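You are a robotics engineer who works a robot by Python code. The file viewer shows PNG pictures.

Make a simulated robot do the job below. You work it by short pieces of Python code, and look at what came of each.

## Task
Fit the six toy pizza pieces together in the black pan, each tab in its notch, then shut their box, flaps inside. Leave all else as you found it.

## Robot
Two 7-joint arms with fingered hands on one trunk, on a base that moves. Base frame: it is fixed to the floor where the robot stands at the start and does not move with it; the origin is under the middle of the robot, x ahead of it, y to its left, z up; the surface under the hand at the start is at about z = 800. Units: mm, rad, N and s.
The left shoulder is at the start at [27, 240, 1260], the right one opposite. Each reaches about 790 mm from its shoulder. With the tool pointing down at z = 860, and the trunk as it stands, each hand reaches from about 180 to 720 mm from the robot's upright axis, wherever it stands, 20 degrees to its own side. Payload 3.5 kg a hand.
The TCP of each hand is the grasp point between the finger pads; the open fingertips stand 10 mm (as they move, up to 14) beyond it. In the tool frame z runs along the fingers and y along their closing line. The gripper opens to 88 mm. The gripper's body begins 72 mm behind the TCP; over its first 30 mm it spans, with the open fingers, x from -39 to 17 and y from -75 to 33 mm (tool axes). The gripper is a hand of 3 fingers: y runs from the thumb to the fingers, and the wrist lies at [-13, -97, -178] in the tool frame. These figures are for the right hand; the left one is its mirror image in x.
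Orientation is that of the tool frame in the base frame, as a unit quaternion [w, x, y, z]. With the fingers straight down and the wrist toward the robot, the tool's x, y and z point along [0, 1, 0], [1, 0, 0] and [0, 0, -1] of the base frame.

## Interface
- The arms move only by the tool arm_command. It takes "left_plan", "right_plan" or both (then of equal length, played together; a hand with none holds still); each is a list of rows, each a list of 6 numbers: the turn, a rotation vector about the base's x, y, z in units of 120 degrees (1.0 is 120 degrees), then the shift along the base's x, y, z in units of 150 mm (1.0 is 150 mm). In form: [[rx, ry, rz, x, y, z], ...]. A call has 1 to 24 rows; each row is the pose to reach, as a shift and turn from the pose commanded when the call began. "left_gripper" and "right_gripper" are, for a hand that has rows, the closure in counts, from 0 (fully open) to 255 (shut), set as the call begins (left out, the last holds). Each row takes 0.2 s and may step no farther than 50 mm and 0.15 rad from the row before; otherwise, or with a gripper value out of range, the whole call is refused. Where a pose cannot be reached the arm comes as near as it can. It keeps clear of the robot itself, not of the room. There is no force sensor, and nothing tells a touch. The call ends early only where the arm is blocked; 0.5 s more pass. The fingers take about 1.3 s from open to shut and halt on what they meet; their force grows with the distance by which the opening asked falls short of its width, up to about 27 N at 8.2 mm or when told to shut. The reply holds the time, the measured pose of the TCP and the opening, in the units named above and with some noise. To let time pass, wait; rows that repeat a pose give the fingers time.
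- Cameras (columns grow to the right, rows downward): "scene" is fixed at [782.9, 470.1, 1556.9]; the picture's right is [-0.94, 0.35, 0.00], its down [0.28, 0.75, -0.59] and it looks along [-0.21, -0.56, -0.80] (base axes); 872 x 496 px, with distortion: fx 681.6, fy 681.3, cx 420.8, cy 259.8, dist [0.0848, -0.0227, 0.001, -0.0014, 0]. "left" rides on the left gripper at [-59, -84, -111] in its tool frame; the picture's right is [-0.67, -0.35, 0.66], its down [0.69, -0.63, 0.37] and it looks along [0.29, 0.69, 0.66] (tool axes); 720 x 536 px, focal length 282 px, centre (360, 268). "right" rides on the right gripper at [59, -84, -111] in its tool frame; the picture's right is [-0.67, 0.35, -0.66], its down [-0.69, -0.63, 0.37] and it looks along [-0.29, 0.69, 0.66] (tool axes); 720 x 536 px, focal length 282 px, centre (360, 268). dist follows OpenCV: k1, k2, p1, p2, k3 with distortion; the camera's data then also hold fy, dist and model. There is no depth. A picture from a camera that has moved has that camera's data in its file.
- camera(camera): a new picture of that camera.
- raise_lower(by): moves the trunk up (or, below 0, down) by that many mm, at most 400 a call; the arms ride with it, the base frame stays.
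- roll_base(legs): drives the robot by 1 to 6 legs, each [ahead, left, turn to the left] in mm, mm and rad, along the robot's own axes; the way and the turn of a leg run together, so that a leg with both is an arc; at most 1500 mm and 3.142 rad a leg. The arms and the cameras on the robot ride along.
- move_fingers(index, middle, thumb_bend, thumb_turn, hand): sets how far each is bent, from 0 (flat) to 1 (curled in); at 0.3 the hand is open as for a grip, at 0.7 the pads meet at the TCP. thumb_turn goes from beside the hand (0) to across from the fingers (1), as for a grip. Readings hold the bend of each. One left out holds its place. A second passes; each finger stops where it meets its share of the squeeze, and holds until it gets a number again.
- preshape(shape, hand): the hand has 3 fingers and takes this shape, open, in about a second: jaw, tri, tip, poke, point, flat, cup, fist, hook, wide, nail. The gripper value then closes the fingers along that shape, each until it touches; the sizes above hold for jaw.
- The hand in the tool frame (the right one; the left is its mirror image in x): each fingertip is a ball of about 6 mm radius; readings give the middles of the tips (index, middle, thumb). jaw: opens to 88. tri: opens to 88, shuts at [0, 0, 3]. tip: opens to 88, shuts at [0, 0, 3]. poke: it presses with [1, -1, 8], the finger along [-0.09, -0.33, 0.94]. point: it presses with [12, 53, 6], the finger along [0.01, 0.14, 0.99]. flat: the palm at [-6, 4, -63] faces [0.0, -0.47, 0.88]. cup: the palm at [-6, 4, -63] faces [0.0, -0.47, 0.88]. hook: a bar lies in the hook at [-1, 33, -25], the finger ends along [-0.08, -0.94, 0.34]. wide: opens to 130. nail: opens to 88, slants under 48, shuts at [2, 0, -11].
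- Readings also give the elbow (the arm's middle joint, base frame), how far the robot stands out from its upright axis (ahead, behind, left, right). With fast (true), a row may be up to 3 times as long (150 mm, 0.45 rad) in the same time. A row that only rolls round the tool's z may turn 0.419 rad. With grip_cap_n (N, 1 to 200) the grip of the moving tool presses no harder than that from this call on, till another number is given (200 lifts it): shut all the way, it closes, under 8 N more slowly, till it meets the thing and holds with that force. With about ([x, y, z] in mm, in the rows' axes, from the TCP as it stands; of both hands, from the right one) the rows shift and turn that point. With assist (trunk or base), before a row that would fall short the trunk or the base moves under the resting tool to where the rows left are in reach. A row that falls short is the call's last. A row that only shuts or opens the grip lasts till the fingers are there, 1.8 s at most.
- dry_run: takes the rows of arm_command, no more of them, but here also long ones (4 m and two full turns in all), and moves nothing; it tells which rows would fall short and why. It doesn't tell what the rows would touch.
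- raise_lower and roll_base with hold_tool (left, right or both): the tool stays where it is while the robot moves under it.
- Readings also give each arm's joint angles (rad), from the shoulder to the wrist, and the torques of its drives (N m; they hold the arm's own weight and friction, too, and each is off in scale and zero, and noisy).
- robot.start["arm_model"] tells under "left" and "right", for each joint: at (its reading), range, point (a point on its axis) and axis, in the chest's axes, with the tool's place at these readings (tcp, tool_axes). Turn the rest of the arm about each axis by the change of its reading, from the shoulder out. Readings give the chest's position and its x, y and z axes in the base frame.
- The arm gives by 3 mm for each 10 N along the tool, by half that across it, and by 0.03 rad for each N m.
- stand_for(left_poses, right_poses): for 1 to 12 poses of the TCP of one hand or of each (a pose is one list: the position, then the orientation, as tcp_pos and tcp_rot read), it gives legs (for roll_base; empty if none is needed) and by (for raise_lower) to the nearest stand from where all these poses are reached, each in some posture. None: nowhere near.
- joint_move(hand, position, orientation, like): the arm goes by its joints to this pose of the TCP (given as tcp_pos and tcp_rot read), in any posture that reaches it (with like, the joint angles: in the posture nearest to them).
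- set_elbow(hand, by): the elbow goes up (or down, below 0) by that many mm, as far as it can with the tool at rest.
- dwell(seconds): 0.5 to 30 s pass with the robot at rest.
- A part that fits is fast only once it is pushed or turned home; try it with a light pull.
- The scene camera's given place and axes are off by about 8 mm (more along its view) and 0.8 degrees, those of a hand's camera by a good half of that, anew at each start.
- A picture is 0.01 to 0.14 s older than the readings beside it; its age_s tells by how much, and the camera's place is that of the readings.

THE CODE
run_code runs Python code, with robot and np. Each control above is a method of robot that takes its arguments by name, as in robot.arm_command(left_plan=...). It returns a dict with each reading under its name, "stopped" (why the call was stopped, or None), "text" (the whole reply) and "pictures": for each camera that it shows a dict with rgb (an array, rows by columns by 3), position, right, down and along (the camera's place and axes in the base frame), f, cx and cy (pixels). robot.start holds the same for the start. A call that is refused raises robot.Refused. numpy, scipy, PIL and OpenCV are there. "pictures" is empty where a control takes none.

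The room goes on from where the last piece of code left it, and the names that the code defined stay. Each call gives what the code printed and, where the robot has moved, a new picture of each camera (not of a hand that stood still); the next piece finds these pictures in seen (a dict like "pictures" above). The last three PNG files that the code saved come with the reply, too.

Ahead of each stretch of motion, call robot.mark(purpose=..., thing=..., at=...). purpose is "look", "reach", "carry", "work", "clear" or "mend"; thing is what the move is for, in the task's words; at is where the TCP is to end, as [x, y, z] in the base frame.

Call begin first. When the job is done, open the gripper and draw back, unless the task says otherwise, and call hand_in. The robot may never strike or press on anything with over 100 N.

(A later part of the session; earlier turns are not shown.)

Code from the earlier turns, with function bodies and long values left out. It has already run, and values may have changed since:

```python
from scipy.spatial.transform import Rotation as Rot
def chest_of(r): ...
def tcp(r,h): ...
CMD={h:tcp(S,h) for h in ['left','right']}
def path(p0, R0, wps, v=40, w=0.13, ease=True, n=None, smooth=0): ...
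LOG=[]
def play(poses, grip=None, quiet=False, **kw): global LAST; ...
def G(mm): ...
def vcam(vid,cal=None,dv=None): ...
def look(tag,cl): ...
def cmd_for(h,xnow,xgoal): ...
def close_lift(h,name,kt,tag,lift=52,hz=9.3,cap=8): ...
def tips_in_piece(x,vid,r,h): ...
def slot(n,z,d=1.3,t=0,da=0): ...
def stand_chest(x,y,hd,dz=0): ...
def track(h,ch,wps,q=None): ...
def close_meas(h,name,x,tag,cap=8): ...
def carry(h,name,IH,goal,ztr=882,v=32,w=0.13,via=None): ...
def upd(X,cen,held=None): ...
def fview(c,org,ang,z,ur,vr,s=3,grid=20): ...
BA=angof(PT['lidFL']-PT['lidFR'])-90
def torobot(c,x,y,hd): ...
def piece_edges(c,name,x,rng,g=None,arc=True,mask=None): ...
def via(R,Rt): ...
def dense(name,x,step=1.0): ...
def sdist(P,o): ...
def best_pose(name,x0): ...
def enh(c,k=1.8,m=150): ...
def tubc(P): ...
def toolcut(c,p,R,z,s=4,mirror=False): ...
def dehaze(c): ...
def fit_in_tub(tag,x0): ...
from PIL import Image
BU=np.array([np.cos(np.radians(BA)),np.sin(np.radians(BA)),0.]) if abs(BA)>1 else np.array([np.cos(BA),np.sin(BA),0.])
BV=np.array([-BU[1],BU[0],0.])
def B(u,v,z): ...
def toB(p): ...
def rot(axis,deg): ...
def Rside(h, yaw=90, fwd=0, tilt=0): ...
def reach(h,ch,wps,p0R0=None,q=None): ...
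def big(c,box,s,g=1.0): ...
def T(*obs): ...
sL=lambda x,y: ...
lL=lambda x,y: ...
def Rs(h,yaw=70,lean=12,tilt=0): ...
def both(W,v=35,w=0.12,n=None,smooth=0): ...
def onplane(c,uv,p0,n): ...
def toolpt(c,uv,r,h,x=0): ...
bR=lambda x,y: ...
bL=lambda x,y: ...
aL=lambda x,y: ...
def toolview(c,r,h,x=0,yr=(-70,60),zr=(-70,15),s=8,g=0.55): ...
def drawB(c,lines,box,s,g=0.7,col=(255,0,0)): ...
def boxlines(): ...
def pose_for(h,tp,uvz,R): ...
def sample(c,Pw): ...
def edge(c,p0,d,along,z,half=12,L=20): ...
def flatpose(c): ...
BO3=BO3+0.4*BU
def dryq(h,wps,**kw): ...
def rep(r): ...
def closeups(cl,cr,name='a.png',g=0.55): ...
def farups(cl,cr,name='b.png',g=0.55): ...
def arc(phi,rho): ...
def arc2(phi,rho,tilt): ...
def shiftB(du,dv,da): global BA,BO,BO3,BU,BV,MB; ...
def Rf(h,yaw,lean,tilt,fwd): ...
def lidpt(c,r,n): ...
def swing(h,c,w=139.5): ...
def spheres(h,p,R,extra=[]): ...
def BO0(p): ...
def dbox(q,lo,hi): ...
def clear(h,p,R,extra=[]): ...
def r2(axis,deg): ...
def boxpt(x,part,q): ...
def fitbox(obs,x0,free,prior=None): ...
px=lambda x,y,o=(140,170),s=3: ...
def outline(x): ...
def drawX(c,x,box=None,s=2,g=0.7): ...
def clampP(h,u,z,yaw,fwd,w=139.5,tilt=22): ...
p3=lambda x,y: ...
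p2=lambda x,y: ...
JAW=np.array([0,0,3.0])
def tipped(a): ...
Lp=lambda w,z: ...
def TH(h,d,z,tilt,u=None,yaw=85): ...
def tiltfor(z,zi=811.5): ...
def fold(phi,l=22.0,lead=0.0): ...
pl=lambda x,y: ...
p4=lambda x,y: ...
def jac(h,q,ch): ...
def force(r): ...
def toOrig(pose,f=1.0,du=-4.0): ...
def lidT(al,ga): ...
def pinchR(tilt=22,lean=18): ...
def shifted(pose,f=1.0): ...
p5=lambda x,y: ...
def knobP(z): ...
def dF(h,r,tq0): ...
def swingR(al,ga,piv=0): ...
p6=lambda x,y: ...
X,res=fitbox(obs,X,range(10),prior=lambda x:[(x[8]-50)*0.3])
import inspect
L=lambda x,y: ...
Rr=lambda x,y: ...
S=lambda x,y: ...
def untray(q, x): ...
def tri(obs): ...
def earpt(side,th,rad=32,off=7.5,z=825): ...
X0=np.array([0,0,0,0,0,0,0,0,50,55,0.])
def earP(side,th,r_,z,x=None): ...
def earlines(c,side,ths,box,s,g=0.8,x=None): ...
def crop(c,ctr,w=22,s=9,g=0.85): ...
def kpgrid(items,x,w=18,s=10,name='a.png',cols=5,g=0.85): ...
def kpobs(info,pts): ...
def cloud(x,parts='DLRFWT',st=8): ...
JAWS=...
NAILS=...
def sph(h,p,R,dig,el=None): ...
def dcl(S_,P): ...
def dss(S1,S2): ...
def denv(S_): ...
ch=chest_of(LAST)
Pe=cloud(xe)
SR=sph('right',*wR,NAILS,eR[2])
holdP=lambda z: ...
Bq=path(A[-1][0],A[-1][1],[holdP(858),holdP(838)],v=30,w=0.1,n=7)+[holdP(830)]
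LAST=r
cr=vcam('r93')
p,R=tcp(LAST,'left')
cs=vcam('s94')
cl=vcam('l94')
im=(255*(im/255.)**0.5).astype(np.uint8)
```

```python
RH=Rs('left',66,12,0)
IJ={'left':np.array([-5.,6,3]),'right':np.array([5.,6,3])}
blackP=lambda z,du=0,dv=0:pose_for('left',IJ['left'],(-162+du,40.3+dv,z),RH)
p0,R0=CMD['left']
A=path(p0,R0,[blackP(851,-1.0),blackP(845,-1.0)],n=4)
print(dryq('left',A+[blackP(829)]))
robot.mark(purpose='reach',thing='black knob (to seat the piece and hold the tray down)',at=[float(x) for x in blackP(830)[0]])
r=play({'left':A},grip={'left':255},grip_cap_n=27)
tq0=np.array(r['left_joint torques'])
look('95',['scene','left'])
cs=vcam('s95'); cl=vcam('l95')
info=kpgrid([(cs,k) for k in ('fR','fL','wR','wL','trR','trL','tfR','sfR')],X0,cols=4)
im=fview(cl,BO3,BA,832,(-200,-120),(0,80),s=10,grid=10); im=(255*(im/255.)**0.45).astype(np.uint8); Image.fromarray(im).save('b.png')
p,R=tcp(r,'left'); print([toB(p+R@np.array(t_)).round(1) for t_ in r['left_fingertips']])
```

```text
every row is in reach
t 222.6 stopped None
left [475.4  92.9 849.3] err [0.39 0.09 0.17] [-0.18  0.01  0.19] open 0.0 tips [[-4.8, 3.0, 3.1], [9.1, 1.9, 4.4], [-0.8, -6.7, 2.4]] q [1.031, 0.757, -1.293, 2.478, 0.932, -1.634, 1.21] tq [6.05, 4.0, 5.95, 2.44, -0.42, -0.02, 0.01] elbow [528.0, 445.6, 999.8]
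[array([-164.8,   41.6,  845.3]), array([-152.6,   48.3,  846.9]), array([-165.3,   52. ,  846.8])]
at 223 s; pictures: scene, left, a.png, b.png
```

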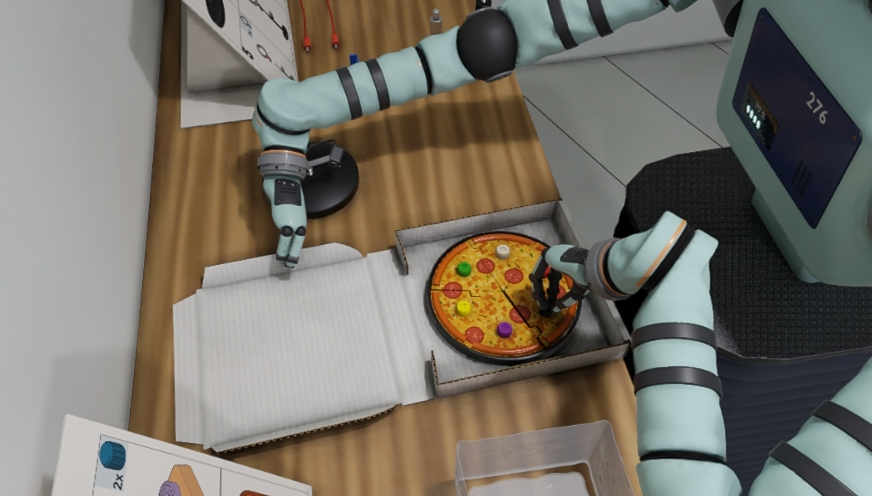

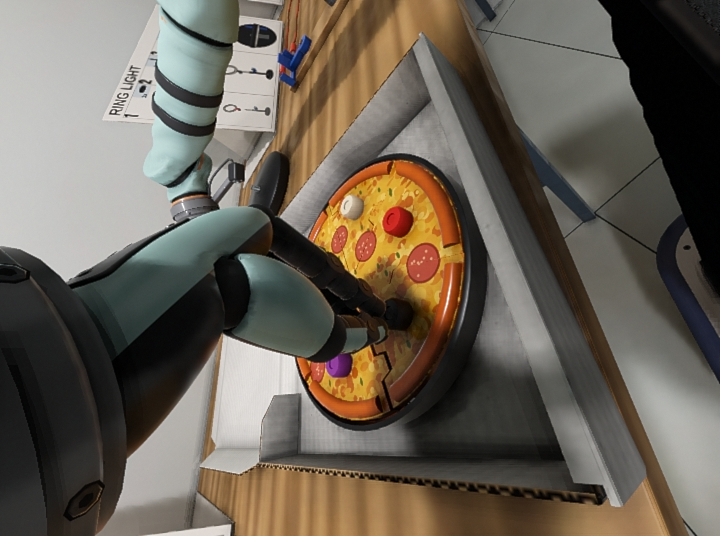

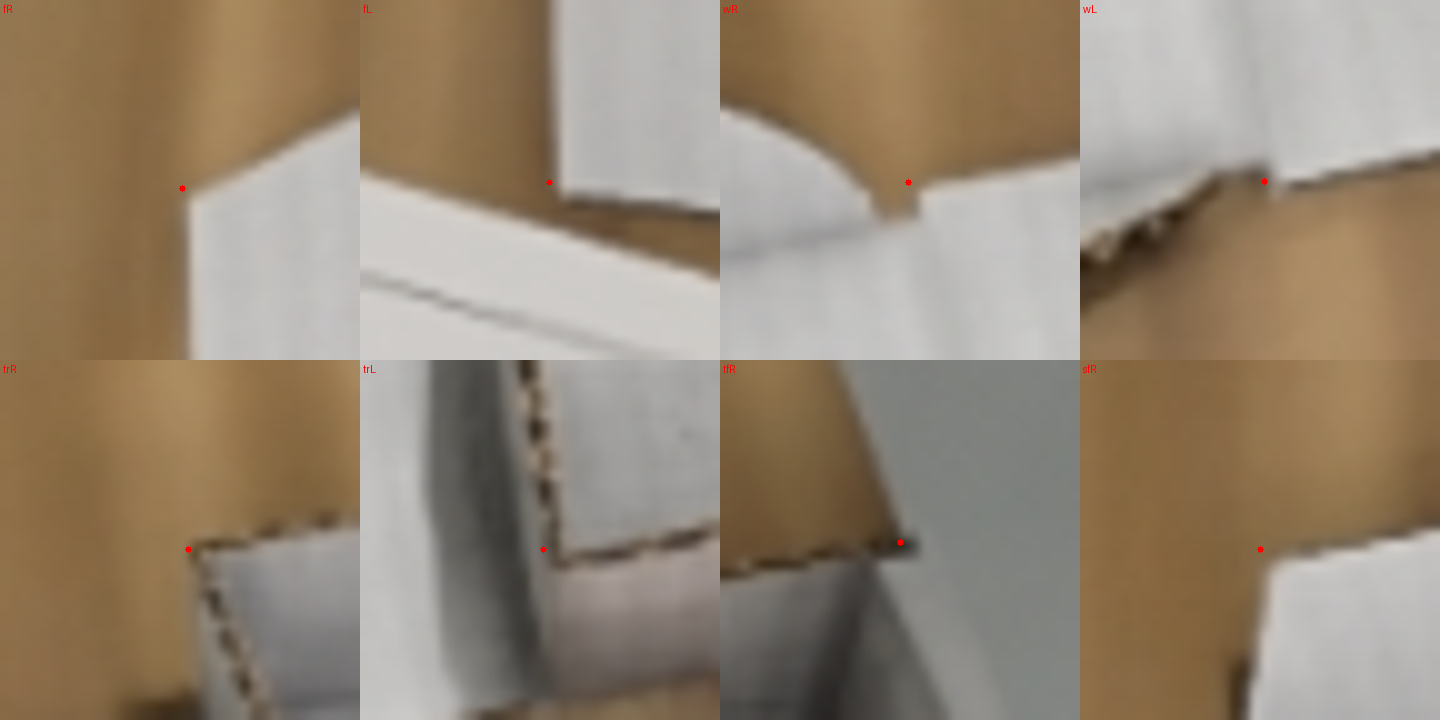

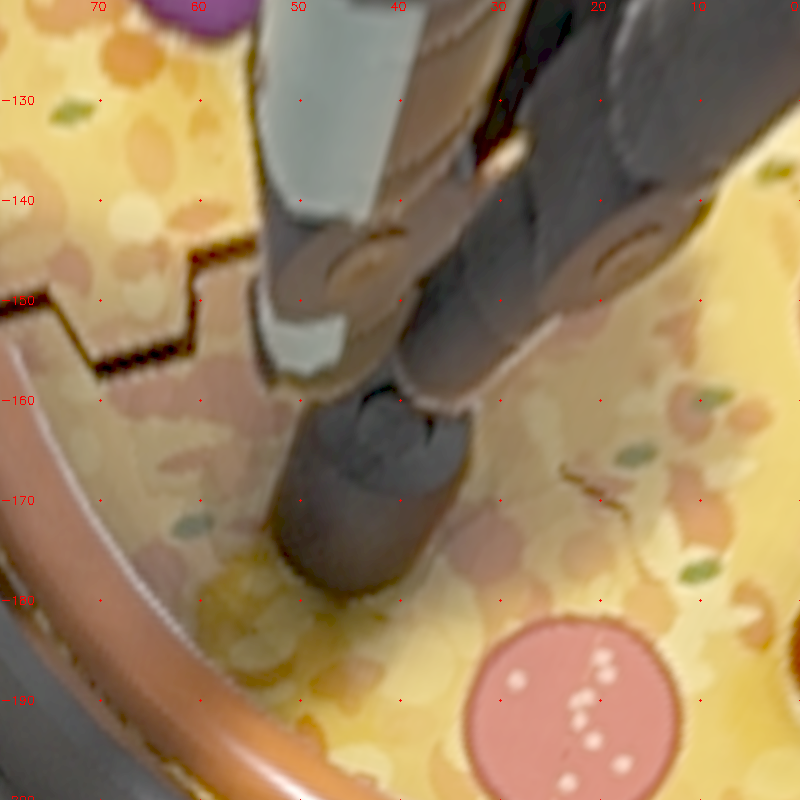

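```python
pk=CMD['left'][0]+1.0*BU-3.3*BV; RH=CMD['left'][1]
holdK=lambda z,d=1.5,pk=pk,BU=BU.copy(),BV=BV.copy():(pk+np.array([0,0,z-845.3])+d*(0.97*BU+0.22*BV),RH)
shiftB(-1.2,0.8,0)
robot.mark(purpose='work',thing='black knob (to seat the piece and hold the tray down)',at=[float(x) for x in holdK(829)[0]])
r=play({'left':[holdK(839,-0.3),holdK(836.8,1.5),holdK(832),holdK(829)]})
print('force',dF('left',r,tq0))
st=[(3,2,1),(10,6.5,6),(19,12,12),(28,17,18),(37,21,24),(46,25,29),(54,28,33),(58,29,35)]
wps=[swingR(*s_) for s_ in st]
print(dryq('right',wps))
f=dF('left',r,tq0)
if f[2]<-12:
    robot.mark(purpose='work',thing='box lid and rear wall',at=[float(x) for x in wps[-1][0]])
    r=play({'right':wps},grip_cap_n=15)
    print('force',dF('left',r,tq0))
look('96',['scene','left','right'])
cs=vcam('s96'); cl=vcam('l96'); cr=vcam('r96')
X=np.array([0,0,0,0,0,0,58,29,50,58,0.])
drawX(cs,X,(260,80,660,430),3.5).save('a.png'); drawX(cl,X,None,2).save('b.png'); drawX(cr,X,None,2).save('c.png')
```

```text
t 223.8 stopped None
left [478.5  87.7 839.2] err [ 1.42 -1.86  6.37] [-0.19  0.14  0.06] open 0.0 tips [[-5.0, -4.1, 1.1], [9.6, 1.1, 2.2], [2.1, 1.0, 0.2]] q [1.016, 0.747, -1.302, 2.44, 0.901, -1.592, 1.178] tq [2.51, 6.67, -1.65, 0.41, 2.53, 0.06, 0.01] elbow [524.0, 446.2, 994.7]
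force [ -4.8   7.5 -14.1]
every row is in reach
Traceback (most recent call last):
  File "code176", line 13, in <module>
    r=play({'right':wps},grip_cap_n=15)
  File "code10", line 47, in play
    r=robot.arm_command(**a,**kw); LAST=r; LOG.append(r)
Refused: row 3 steps farther than a row can; nothing moved
at 224 s; pictures: scene, left
```

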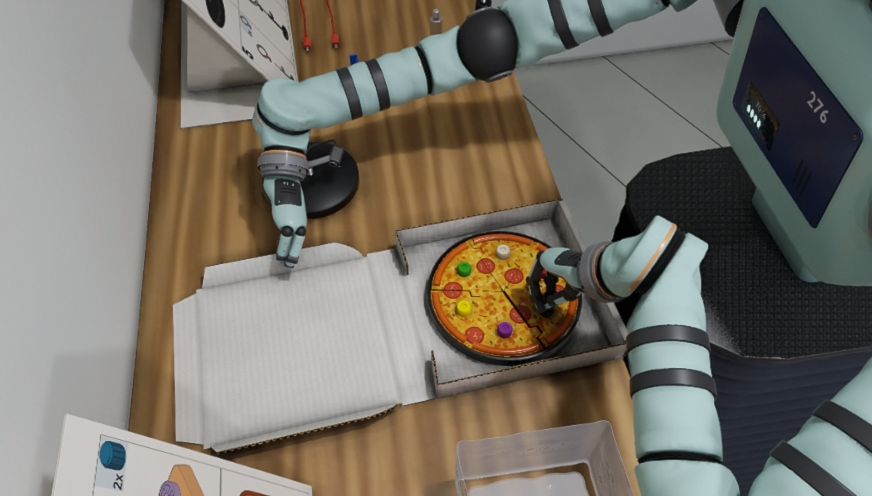

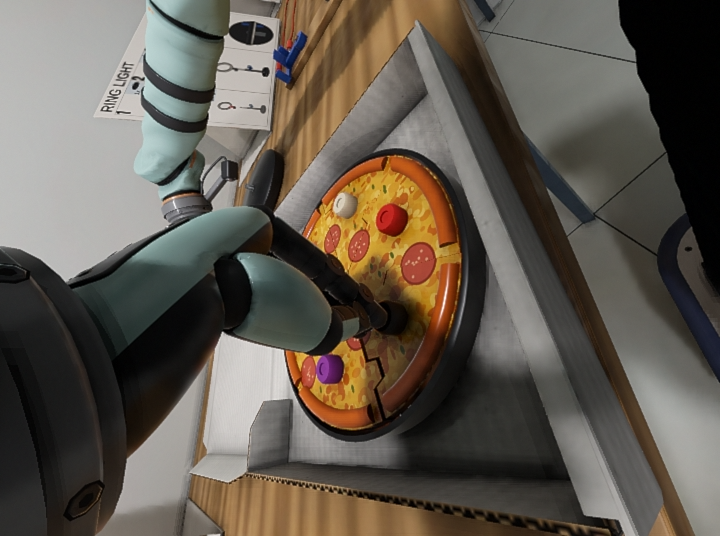

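```python
look('96',['scene','left'])
cs=vcam('s96'); cl=vcam('l96')
big(cl,(280,140,500,450),4,0.5).save('a.png'); drawX(cs,X0,(380,180,650,410),6).save('b.png')
p,R=tcp(LAST,'left'); print([toB(p+R@np.array(t_)).round(1) for t_ in LAST['left_fingertips']],LAST['left_bend'])
```

```text
[array([-163.3,   42.2,  837.1]), array([-147.9,   43.4,  839. ]), array([-155.1,   40.3,  839.4])] [0.73, 0.72, 0.75, 1.0]
at 224 s; pictures: a.png, b.png
```

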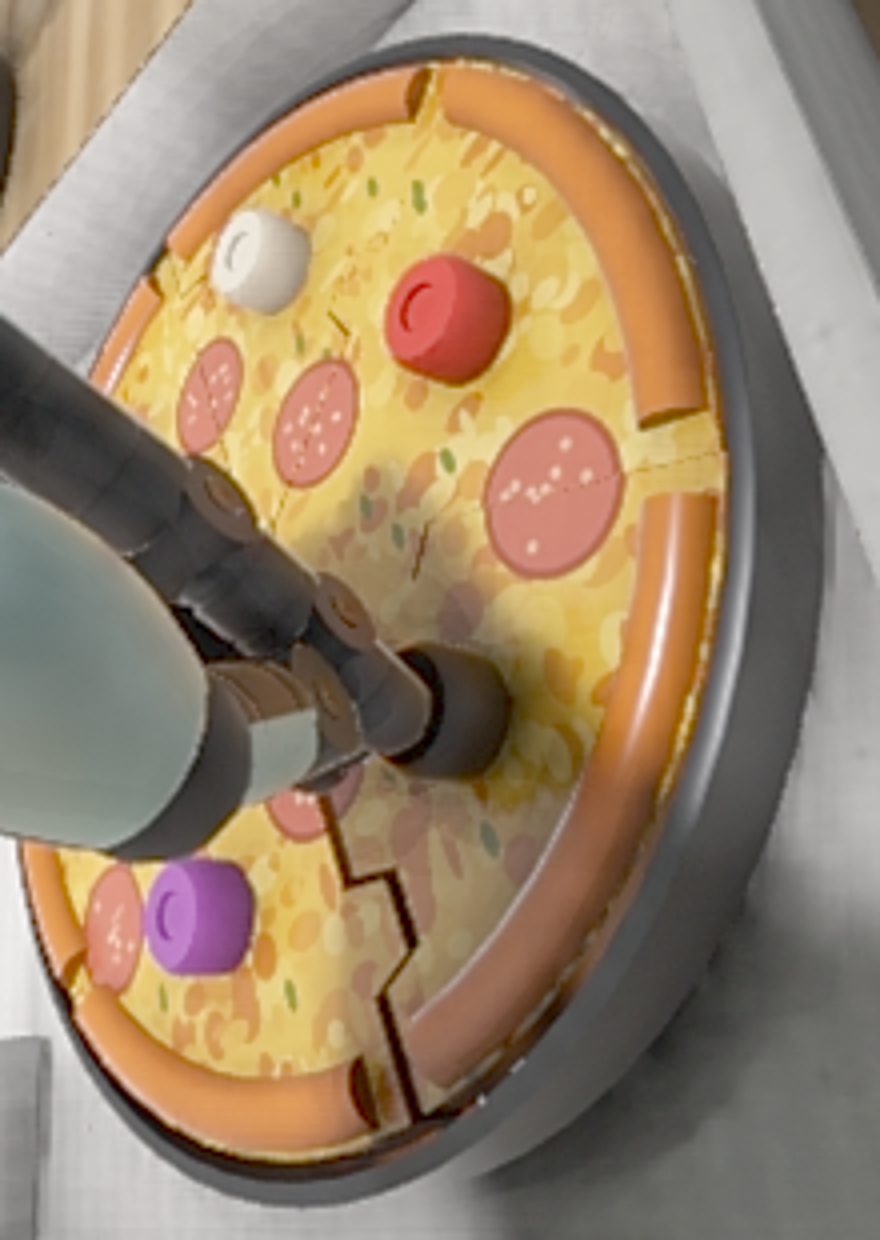

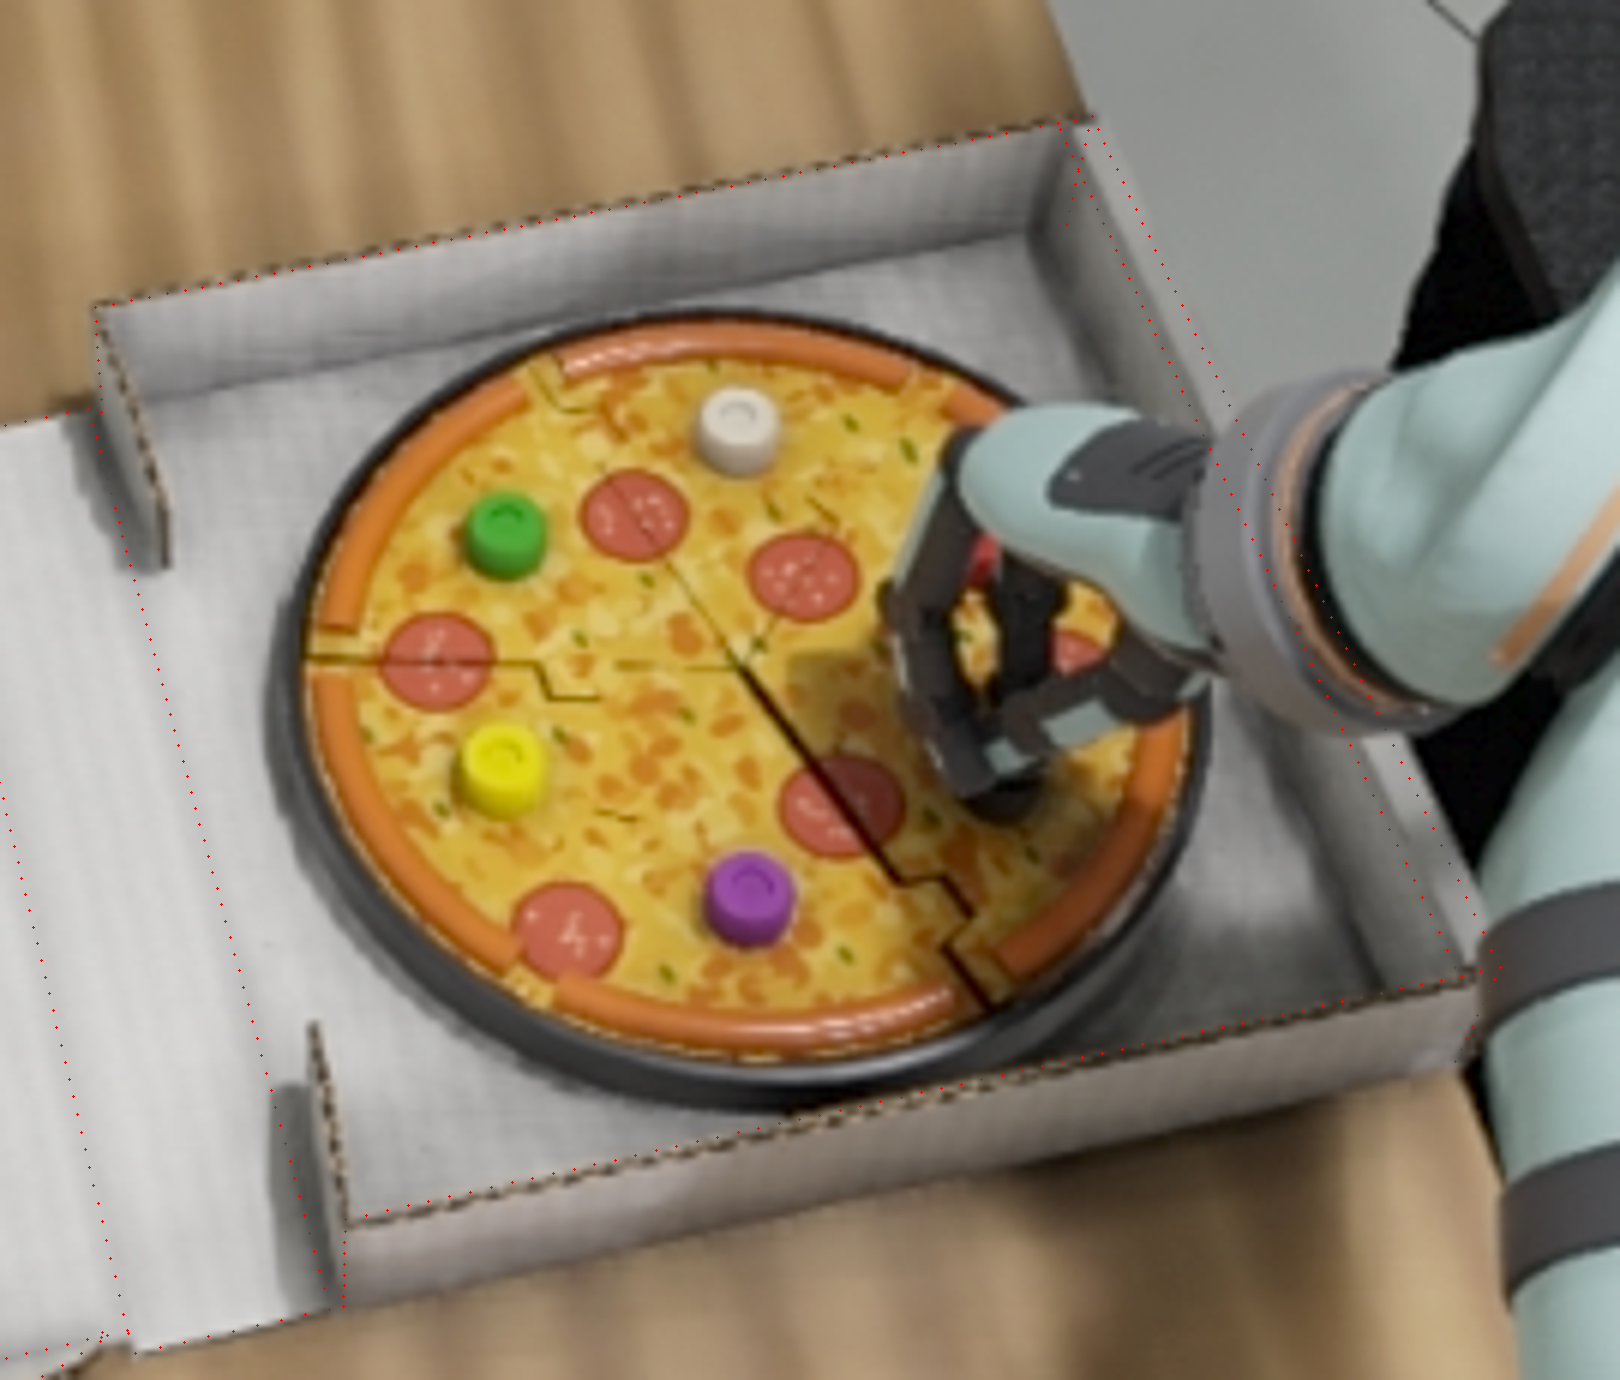

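```python
pl=CMD['left'][0]+2.5*(0.5*BU-0.86*BV)+np.array([0,0,-1.5])
def interp(keys,n,ease=True):
    keys=np.array(keys,float); d=np.r_[0,np.cumsum(np.linalg.norm(np.diff(keys,axis=0),axis=1))]
    wt=np.ones(n); 
    if ease: wt[0]=0.4; wt[-1]=0.45
    ss=np.cumsum(wt)/wt.sum()*d[-1]
    return np.array([[np.interp(s_,d,keys[:,j]) for j in range(keys.shape[1])] for s_ in ss])
def steps(h,wps):
    P=[CMD[h]]+list(wps)
    return max(np.linalg.norm(b[0]-a[0]) for a,b in zip(P,P[1:])).round(1),round(max(np.linalg.norm(Rot.from_matrix(b[1]@a[1].T).as_rotvec()) for a,b in zip(P,P[1:])),3)
st=interp([(0,0,0),(28,17,18),(46,25,29),(58,29,35)],10)
wps=[swingR(*s_) for s_ in st]; print(steps('right',wps))
robot.mark(purpose='work',thing='box lid and rear wall',at=[float(x) for x in wps[-1][0]])
r=play({'right':wps,'left':[(pl,RH)]})
print('force',dF('left',r,tq0))
look('97',['scene','left','right'])
cs=vcam('s97'); cl=vcam('l97'); cr=vcam('r97')
X=np.array([0,0,0,0,0,0,58,29,50,58,0.])
drawX(cs,X,(260,80,660,430),3.5).save('a.png'); drawX(cl,X,None,2).save('b.png'); drawX(cr,X,None,2).save('c.png')
```

```text
(np.float64(23.6), np.float64(0.113))
t 226.4 stopped None
right [635.4 -88.8 941.7] err [ 0.61 -0.49 -0.21] [-0.23 -0.14  0.09] open 0.0 tips [[3.8, 1.3, -11.2], [-6.7, -2.5, -49.5], [4.2, -9.3, -11.8]] q [0.412, 0.654, -0.187, 2.037, 1.707, -1.047, -1.689] tq [7.11, 7.21, 2.53, 3.13, 0.26, 0.24, 0.15] elbow [247.8, -304.7, 906.6]
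left [478.5  85.5 837.9] err [ 0.45 -1.78  6.57] [-0.2   0.25  0.06] open 0.0 tips [[-4.7, -5.8, 0.4], [9.0, 0.3, 2.4], [3.8, 1.0, -0.6]] q [1.018, 0.74, -1.302, 2.428, 0.902, -1.587, 1.175] tq [2.42, 7.48, -1.27, -0.5, 1.9, -0.57, -0.08] elbow [529.4, 444.8, 994.4]
force [ -2.3   8.  -15.1]
at 226 s; pictures: scene, right, left, a.png, b.png, c.png
```

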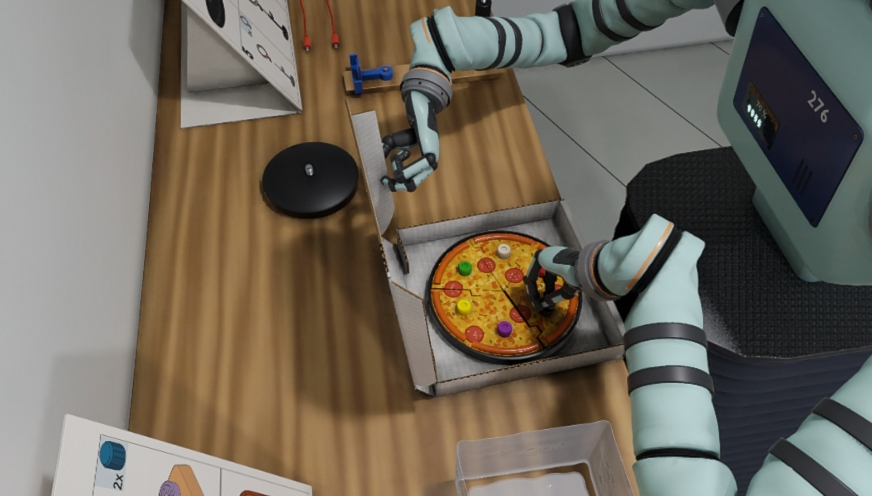

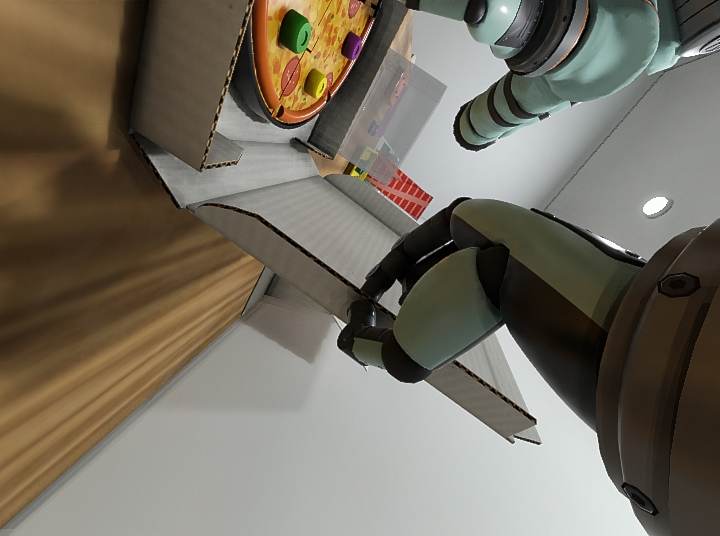

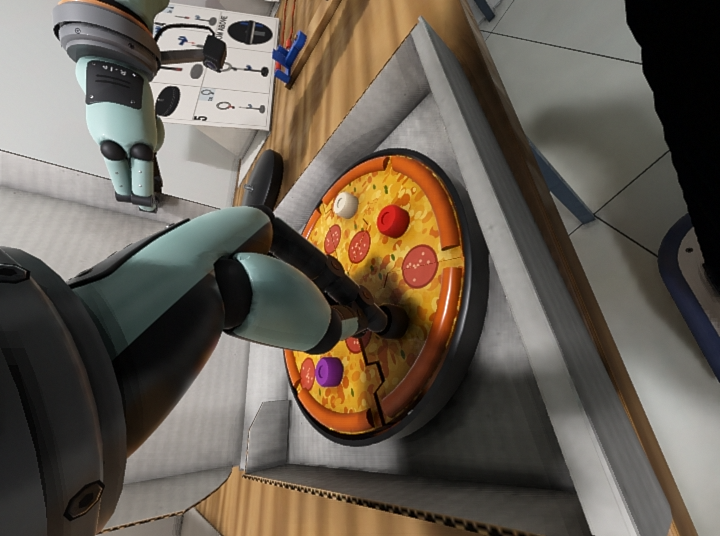

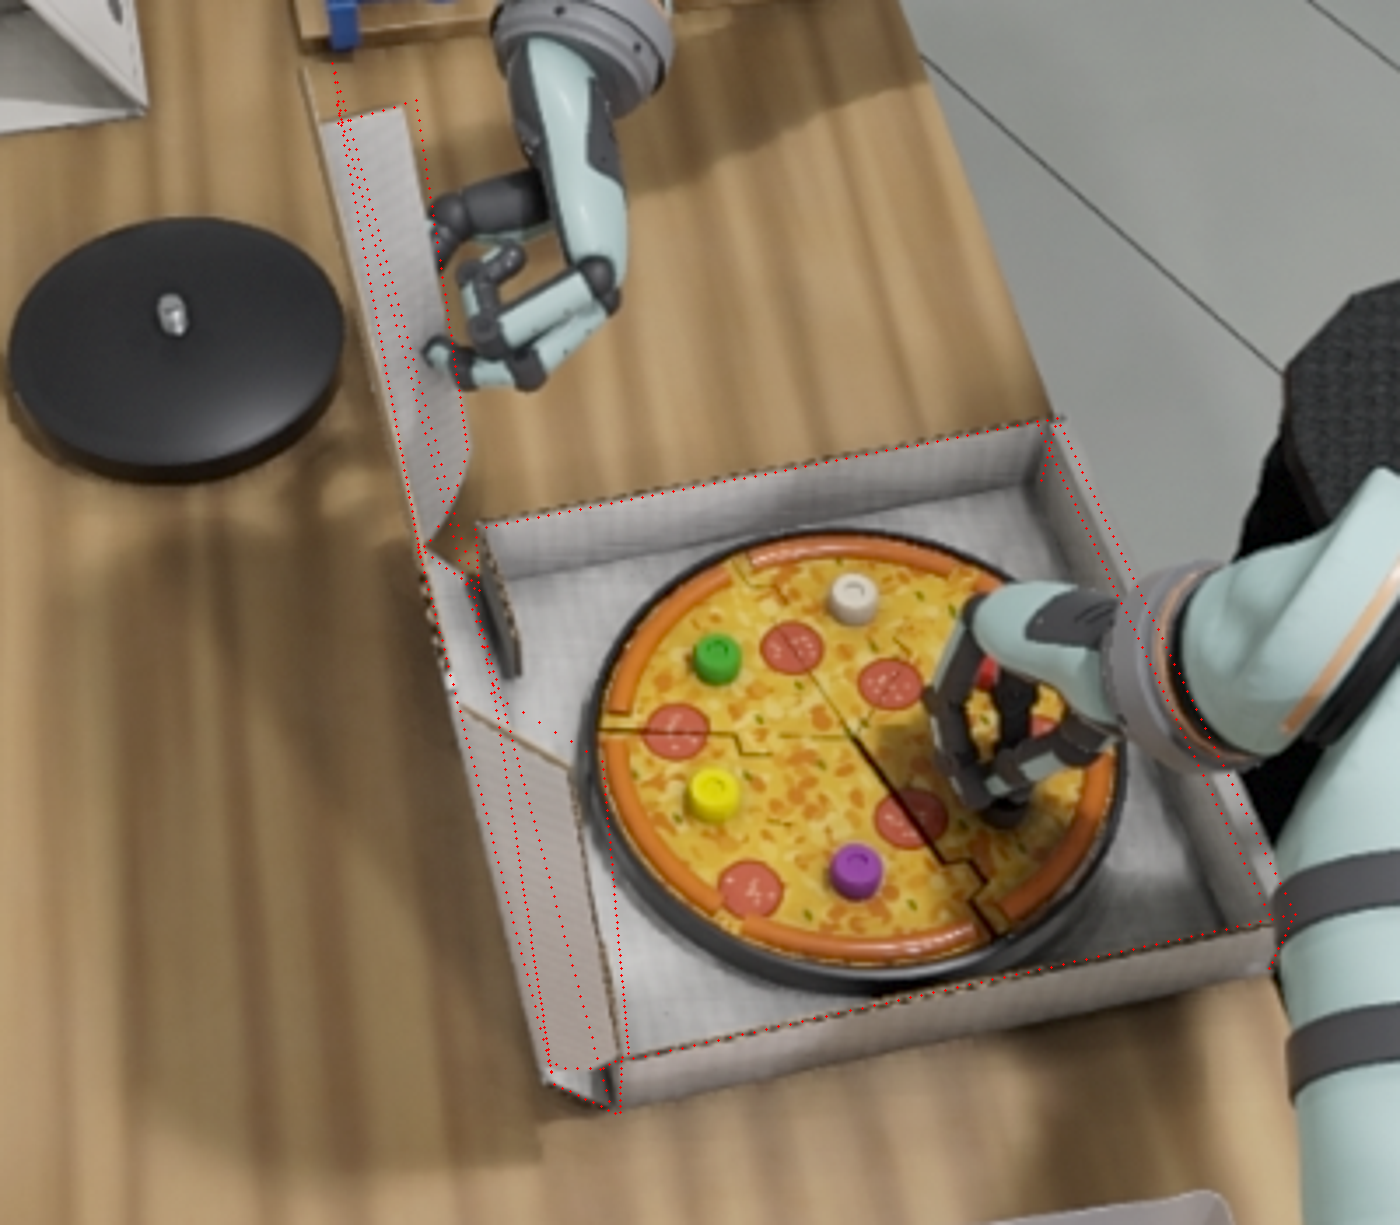

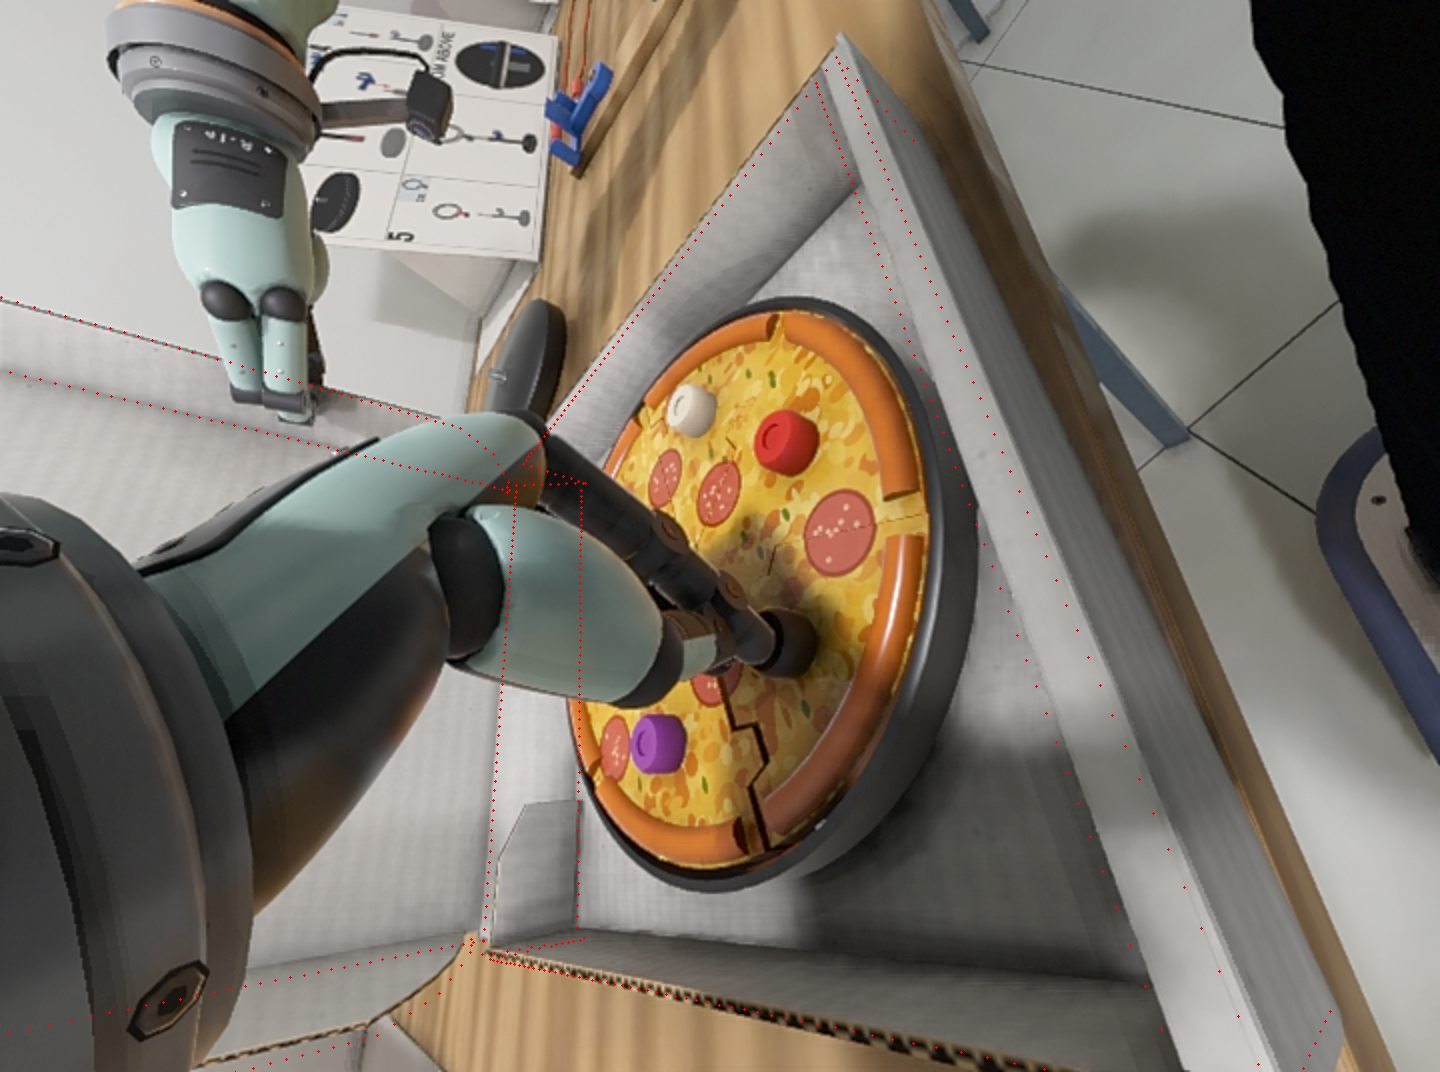

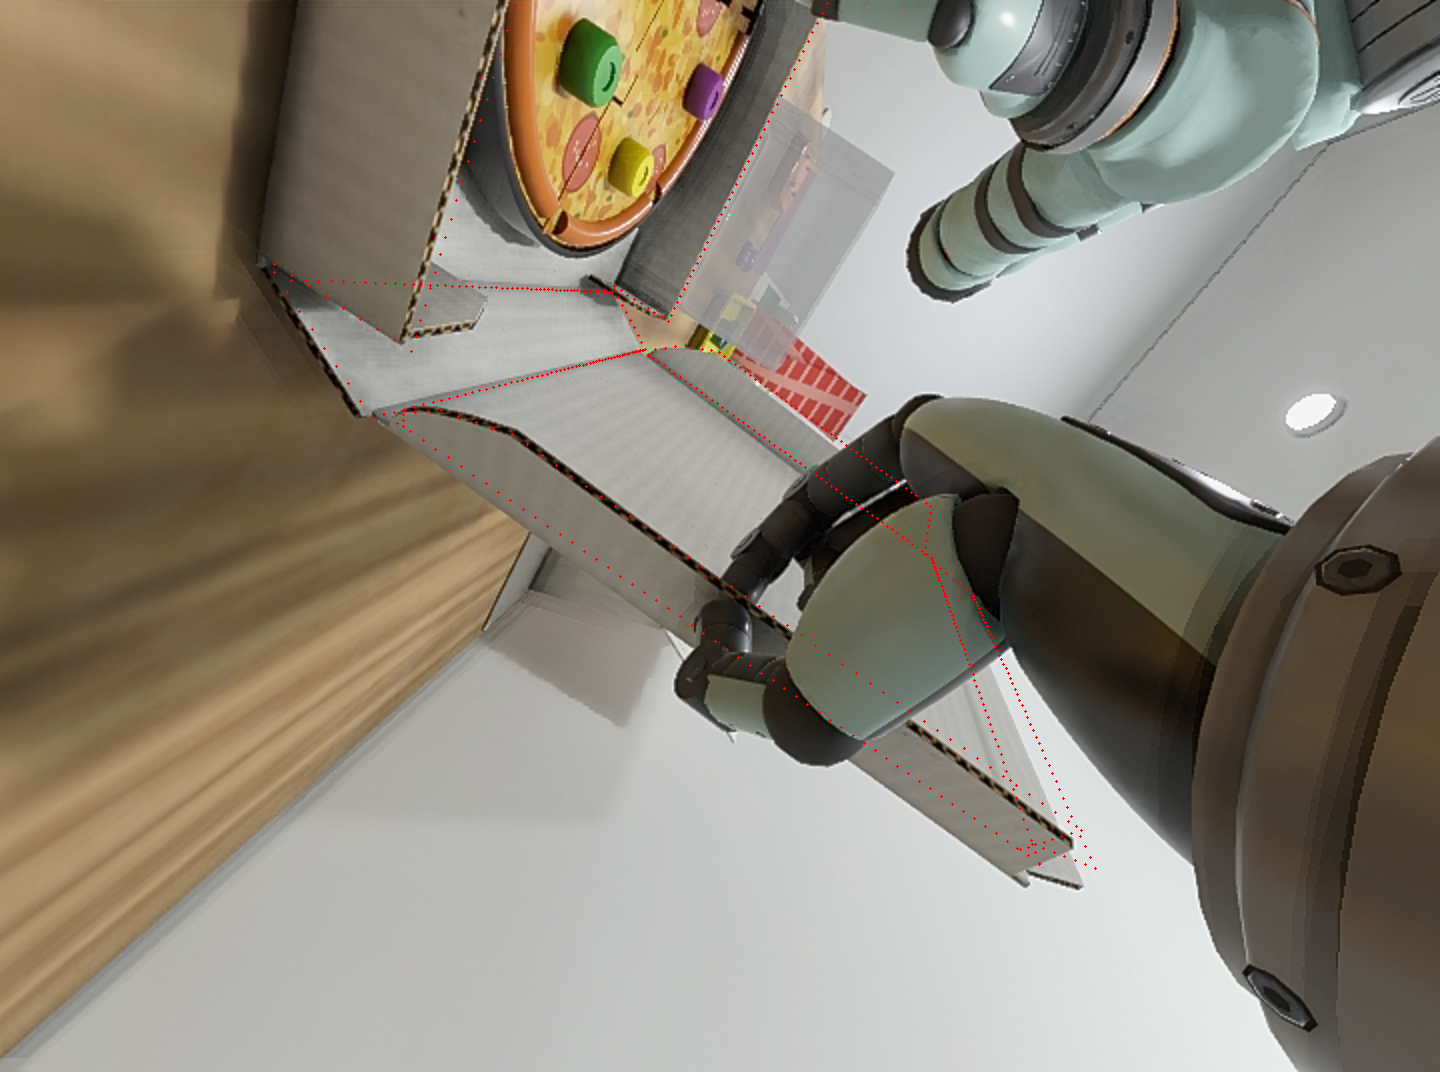

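```python
X=np.array([0,0,0,0,0,0,57,28,50,55,0.])
info=kpgrid([(cr,k) for k in ('wR','snRm','sfRm','dR','fR','trR','wL','trL')]+[(cs,k) for k in ('fR','sfRm','snRm','wR','wL','sfLm','trR')],X,w=18,s=10,g=0.7)
```

```text
at 226 s; pictures: a.png
```

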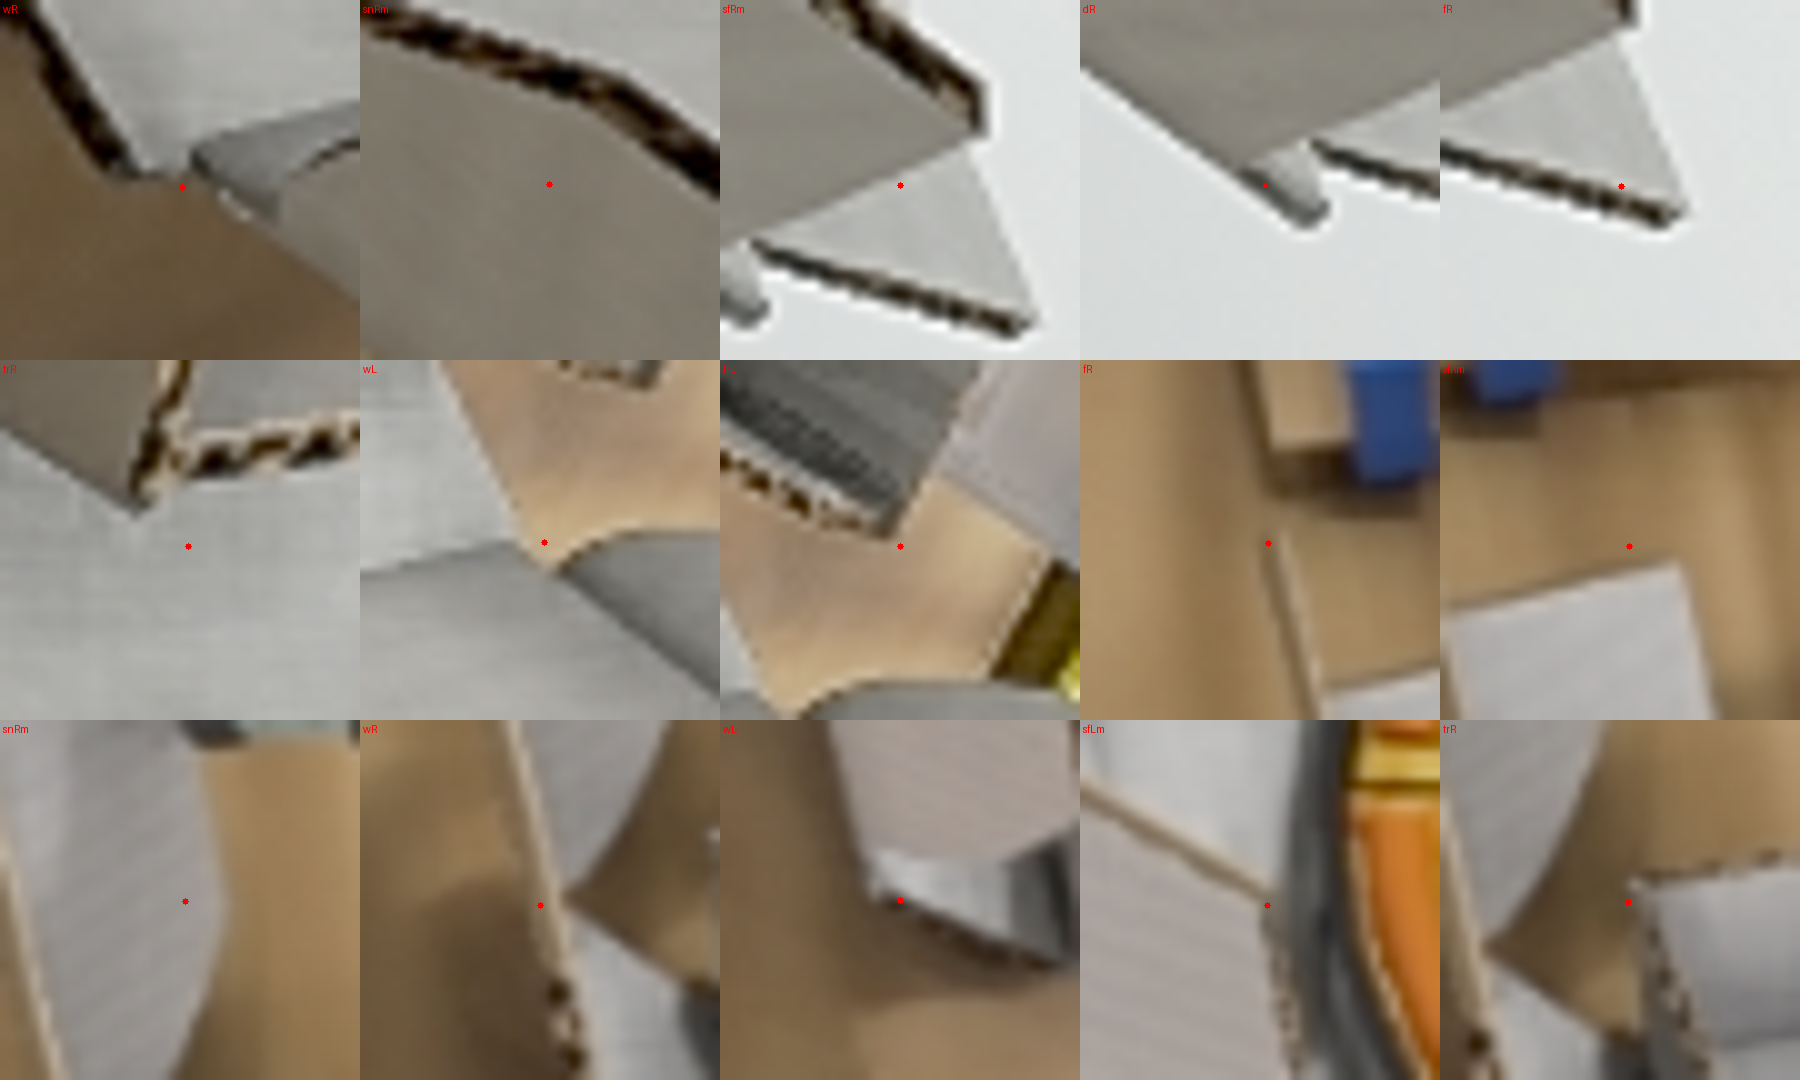

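```python
obs=kpobs(info,[(146,174),(612,88),(985,103),(1328,203),(1688,207),(147,500),(518,542),(890,530),(1278,532),(1680,562),(226,903),(563,905),(880,888),(1268,900),(1643,888)])
X,e=fitbox(obs,X,[0,1,3,6,7,8,9]); print(e.round(1))
def inpart(x,part,p):
    o=boxpt(x,part,(0,0,0)); M=np.array([boxpt(x,part,e)-o for e in np.eye(3)]); return (M@(np.asarray(p)-o)).round(1)
p,R=tcp(LAST,'right')
for t_ in LAST['right_fingertips']: print(inpart(X,'R',p+R@np.array(t_)))
Xf=np.array([0,0,0,0,0,0,0,0,50,56,0.]); r_=[q for q in LOG if abs(q['t']-193.1)<0.1][0]; p,R=tcp(r_,'right')
for t_ in r_['right_fingertips']: print('flat',inpart(Xf,'R',p+R@np.array(t_)))
```

```text
{'du': -1.2, 'dv': -2.8, 'dz': 0.0, 'yaw': -0.5, 'tilt': 0.0, 'roll': 0.0, 'alpha': 56.7, 'gamma': 28.7, 'phiL': 45.9, 'phiR': 64.4, 'phiF': 0.0} rms 1.01
[-0.  -1.2 -0.9 -0.2 -0.4 -0.6 -0.4  0.2 -0.7 -0.3  1.4  0.9  1.7  0.1  0.5  1.5  2.  -1.5  0.6 -1.6 -0.2  0.  -1.2 -2.   1.4 -1.1 -0.7 -0.4 -0.3 -0.5]
[ 147.4 -133.1    5.2]
[ 167.5 -167.5    4.9]
[ 147.7 -134.5   -5.3]
flat [ 148.9 -132.5    5.7]
flat [ 146.8 -172.4   10.2]
flat [ 150.4 -136.7   -5.8]
at 226 s; pictures: none, as the robot has not moved
```

```python
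st=interp([(58,29,35),(76,33,44),(89,36,51)],5)
wps=[swingR(*s_) for s_ in st]; print(steps('right',wps),dryq('right',wps))
SL=sph('left',*tcp(LAST,'left'),JAWS,np.array(LAST['left_elbow']))
for s_,w,(e,q,el) in zip(st,wps,track('right',chest_of(LAST),wps,LAST['right_joint angles'])):
    x=[0,0,0,0,0,0,s_[0],s_[1],48,62,0]; S_=sph('right',*w,NAILS,el)
    print(s_.round(),e,q,toB(el).round(),denv(S_),dcl(S_[len(NAILS):],cloud(x,'DRT')),dss(S_,SL),dcl(SL,cloud(x,'DFL')))
```

```text
(np.float64(23.0), np.float64(0.11)) every row is in reach
[61. 30. 37.] 0.0 [ 0.37  0.64 -0.18  2.07  1.68 -1.03 -1.72] [-349. -378.  898.] {'table': 75, 'posts': 81} {'D': 60, 'R': 33, 'T': 105} 144 {'D': 154, 'F': 191, 'L': 152}
[69. 32. 41.] 0.001 [ 0.27  0.61 -0.16  2.17  1.62 -0.99 -1.83] [-381. -373.  885.] {'table': 78} {'D': 59, 'R': 30, 'T': 96} 128 {'D': 141, 'F': 151, 'L': 121}
[77. 33. 45.] 0.001 [ 0.15  0.57 -0.14  2.23  1.57 -0.95 -1.99] [-415. -364.  874.] {'table': 78} {'D': 57, 'R': 27, 'T': 83} 113 {'D': 105, 'F': 107, 'L': 81}
[85. 35. 49.] 0.001 [ 0.04  0.52 -0.14  2.28  1.56 -0.89 -2.19] [-451. -350.  866.] {'table': 64} {'D': 55, 'R': 24, 'T': 67} 103 {'D': 63, 'F': 59, 'L': 42}
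[89. 36. 51.] 0.0 [-0.01  0.5  -0.14  2.29  1.57 -0.86 -2.3 ] [-467. -344.  863.] {'table': 56} {'D': 53, 'R': 22, 'T': 58} 98 {'D': 45, 'F': 37, 'L': 26}
at 226 s; pictures: scene
```

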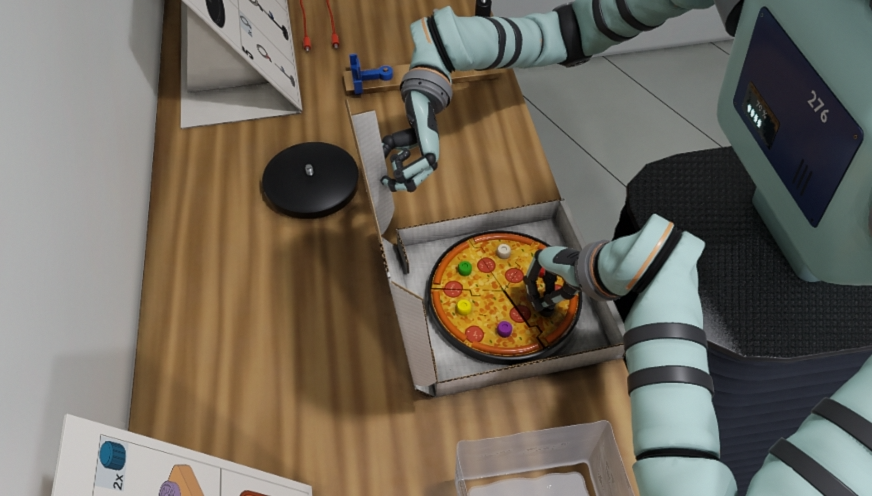

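```python
robot.mark(purpose='work',thing='box lid and rear wall',at=[float(x) for x in wps[-1][0]])
r=play({'right':wps})
print('force',dF('left',r,tq0))
look('98',['scene','left','right'])
cs=vcam('s98'); cl=vcam('l98'); cr=vcam('r98')
X=np.array([-1.2,-2.8,0,-0.5,0,0,88,36,46,64,0.])
drawX(cs,X,(330,80,680,430),3.5).save('a.png'); drawX(cl,X,None,2).save('b.png'); drawX(cr,X,None,2).save('c.png')
```

```text
t 227.7 stopped None
right [553.3 -77.6 920.8] err [1.2  0.68 0.1 ] [ 0.14 -0.23 -0.17] open 0.0 tips [[3.8, 1.3, -11.2], [-6.7, -2.5, -49.5], [2.8, -8.9, -12.3]] q [-0.012, 0.517, -0.148, 2.288, 1.564, -0.841, -2.304] tq [2.65, 6.24, 1.3, 2.78, 0.04, 0.15, 0.23] elbow [122.6, -258.1, 864.1]
force [ -2.2   6.1 -15.4]
at 228 s; pictures: scene, right, a.png, b.png, c.png
```

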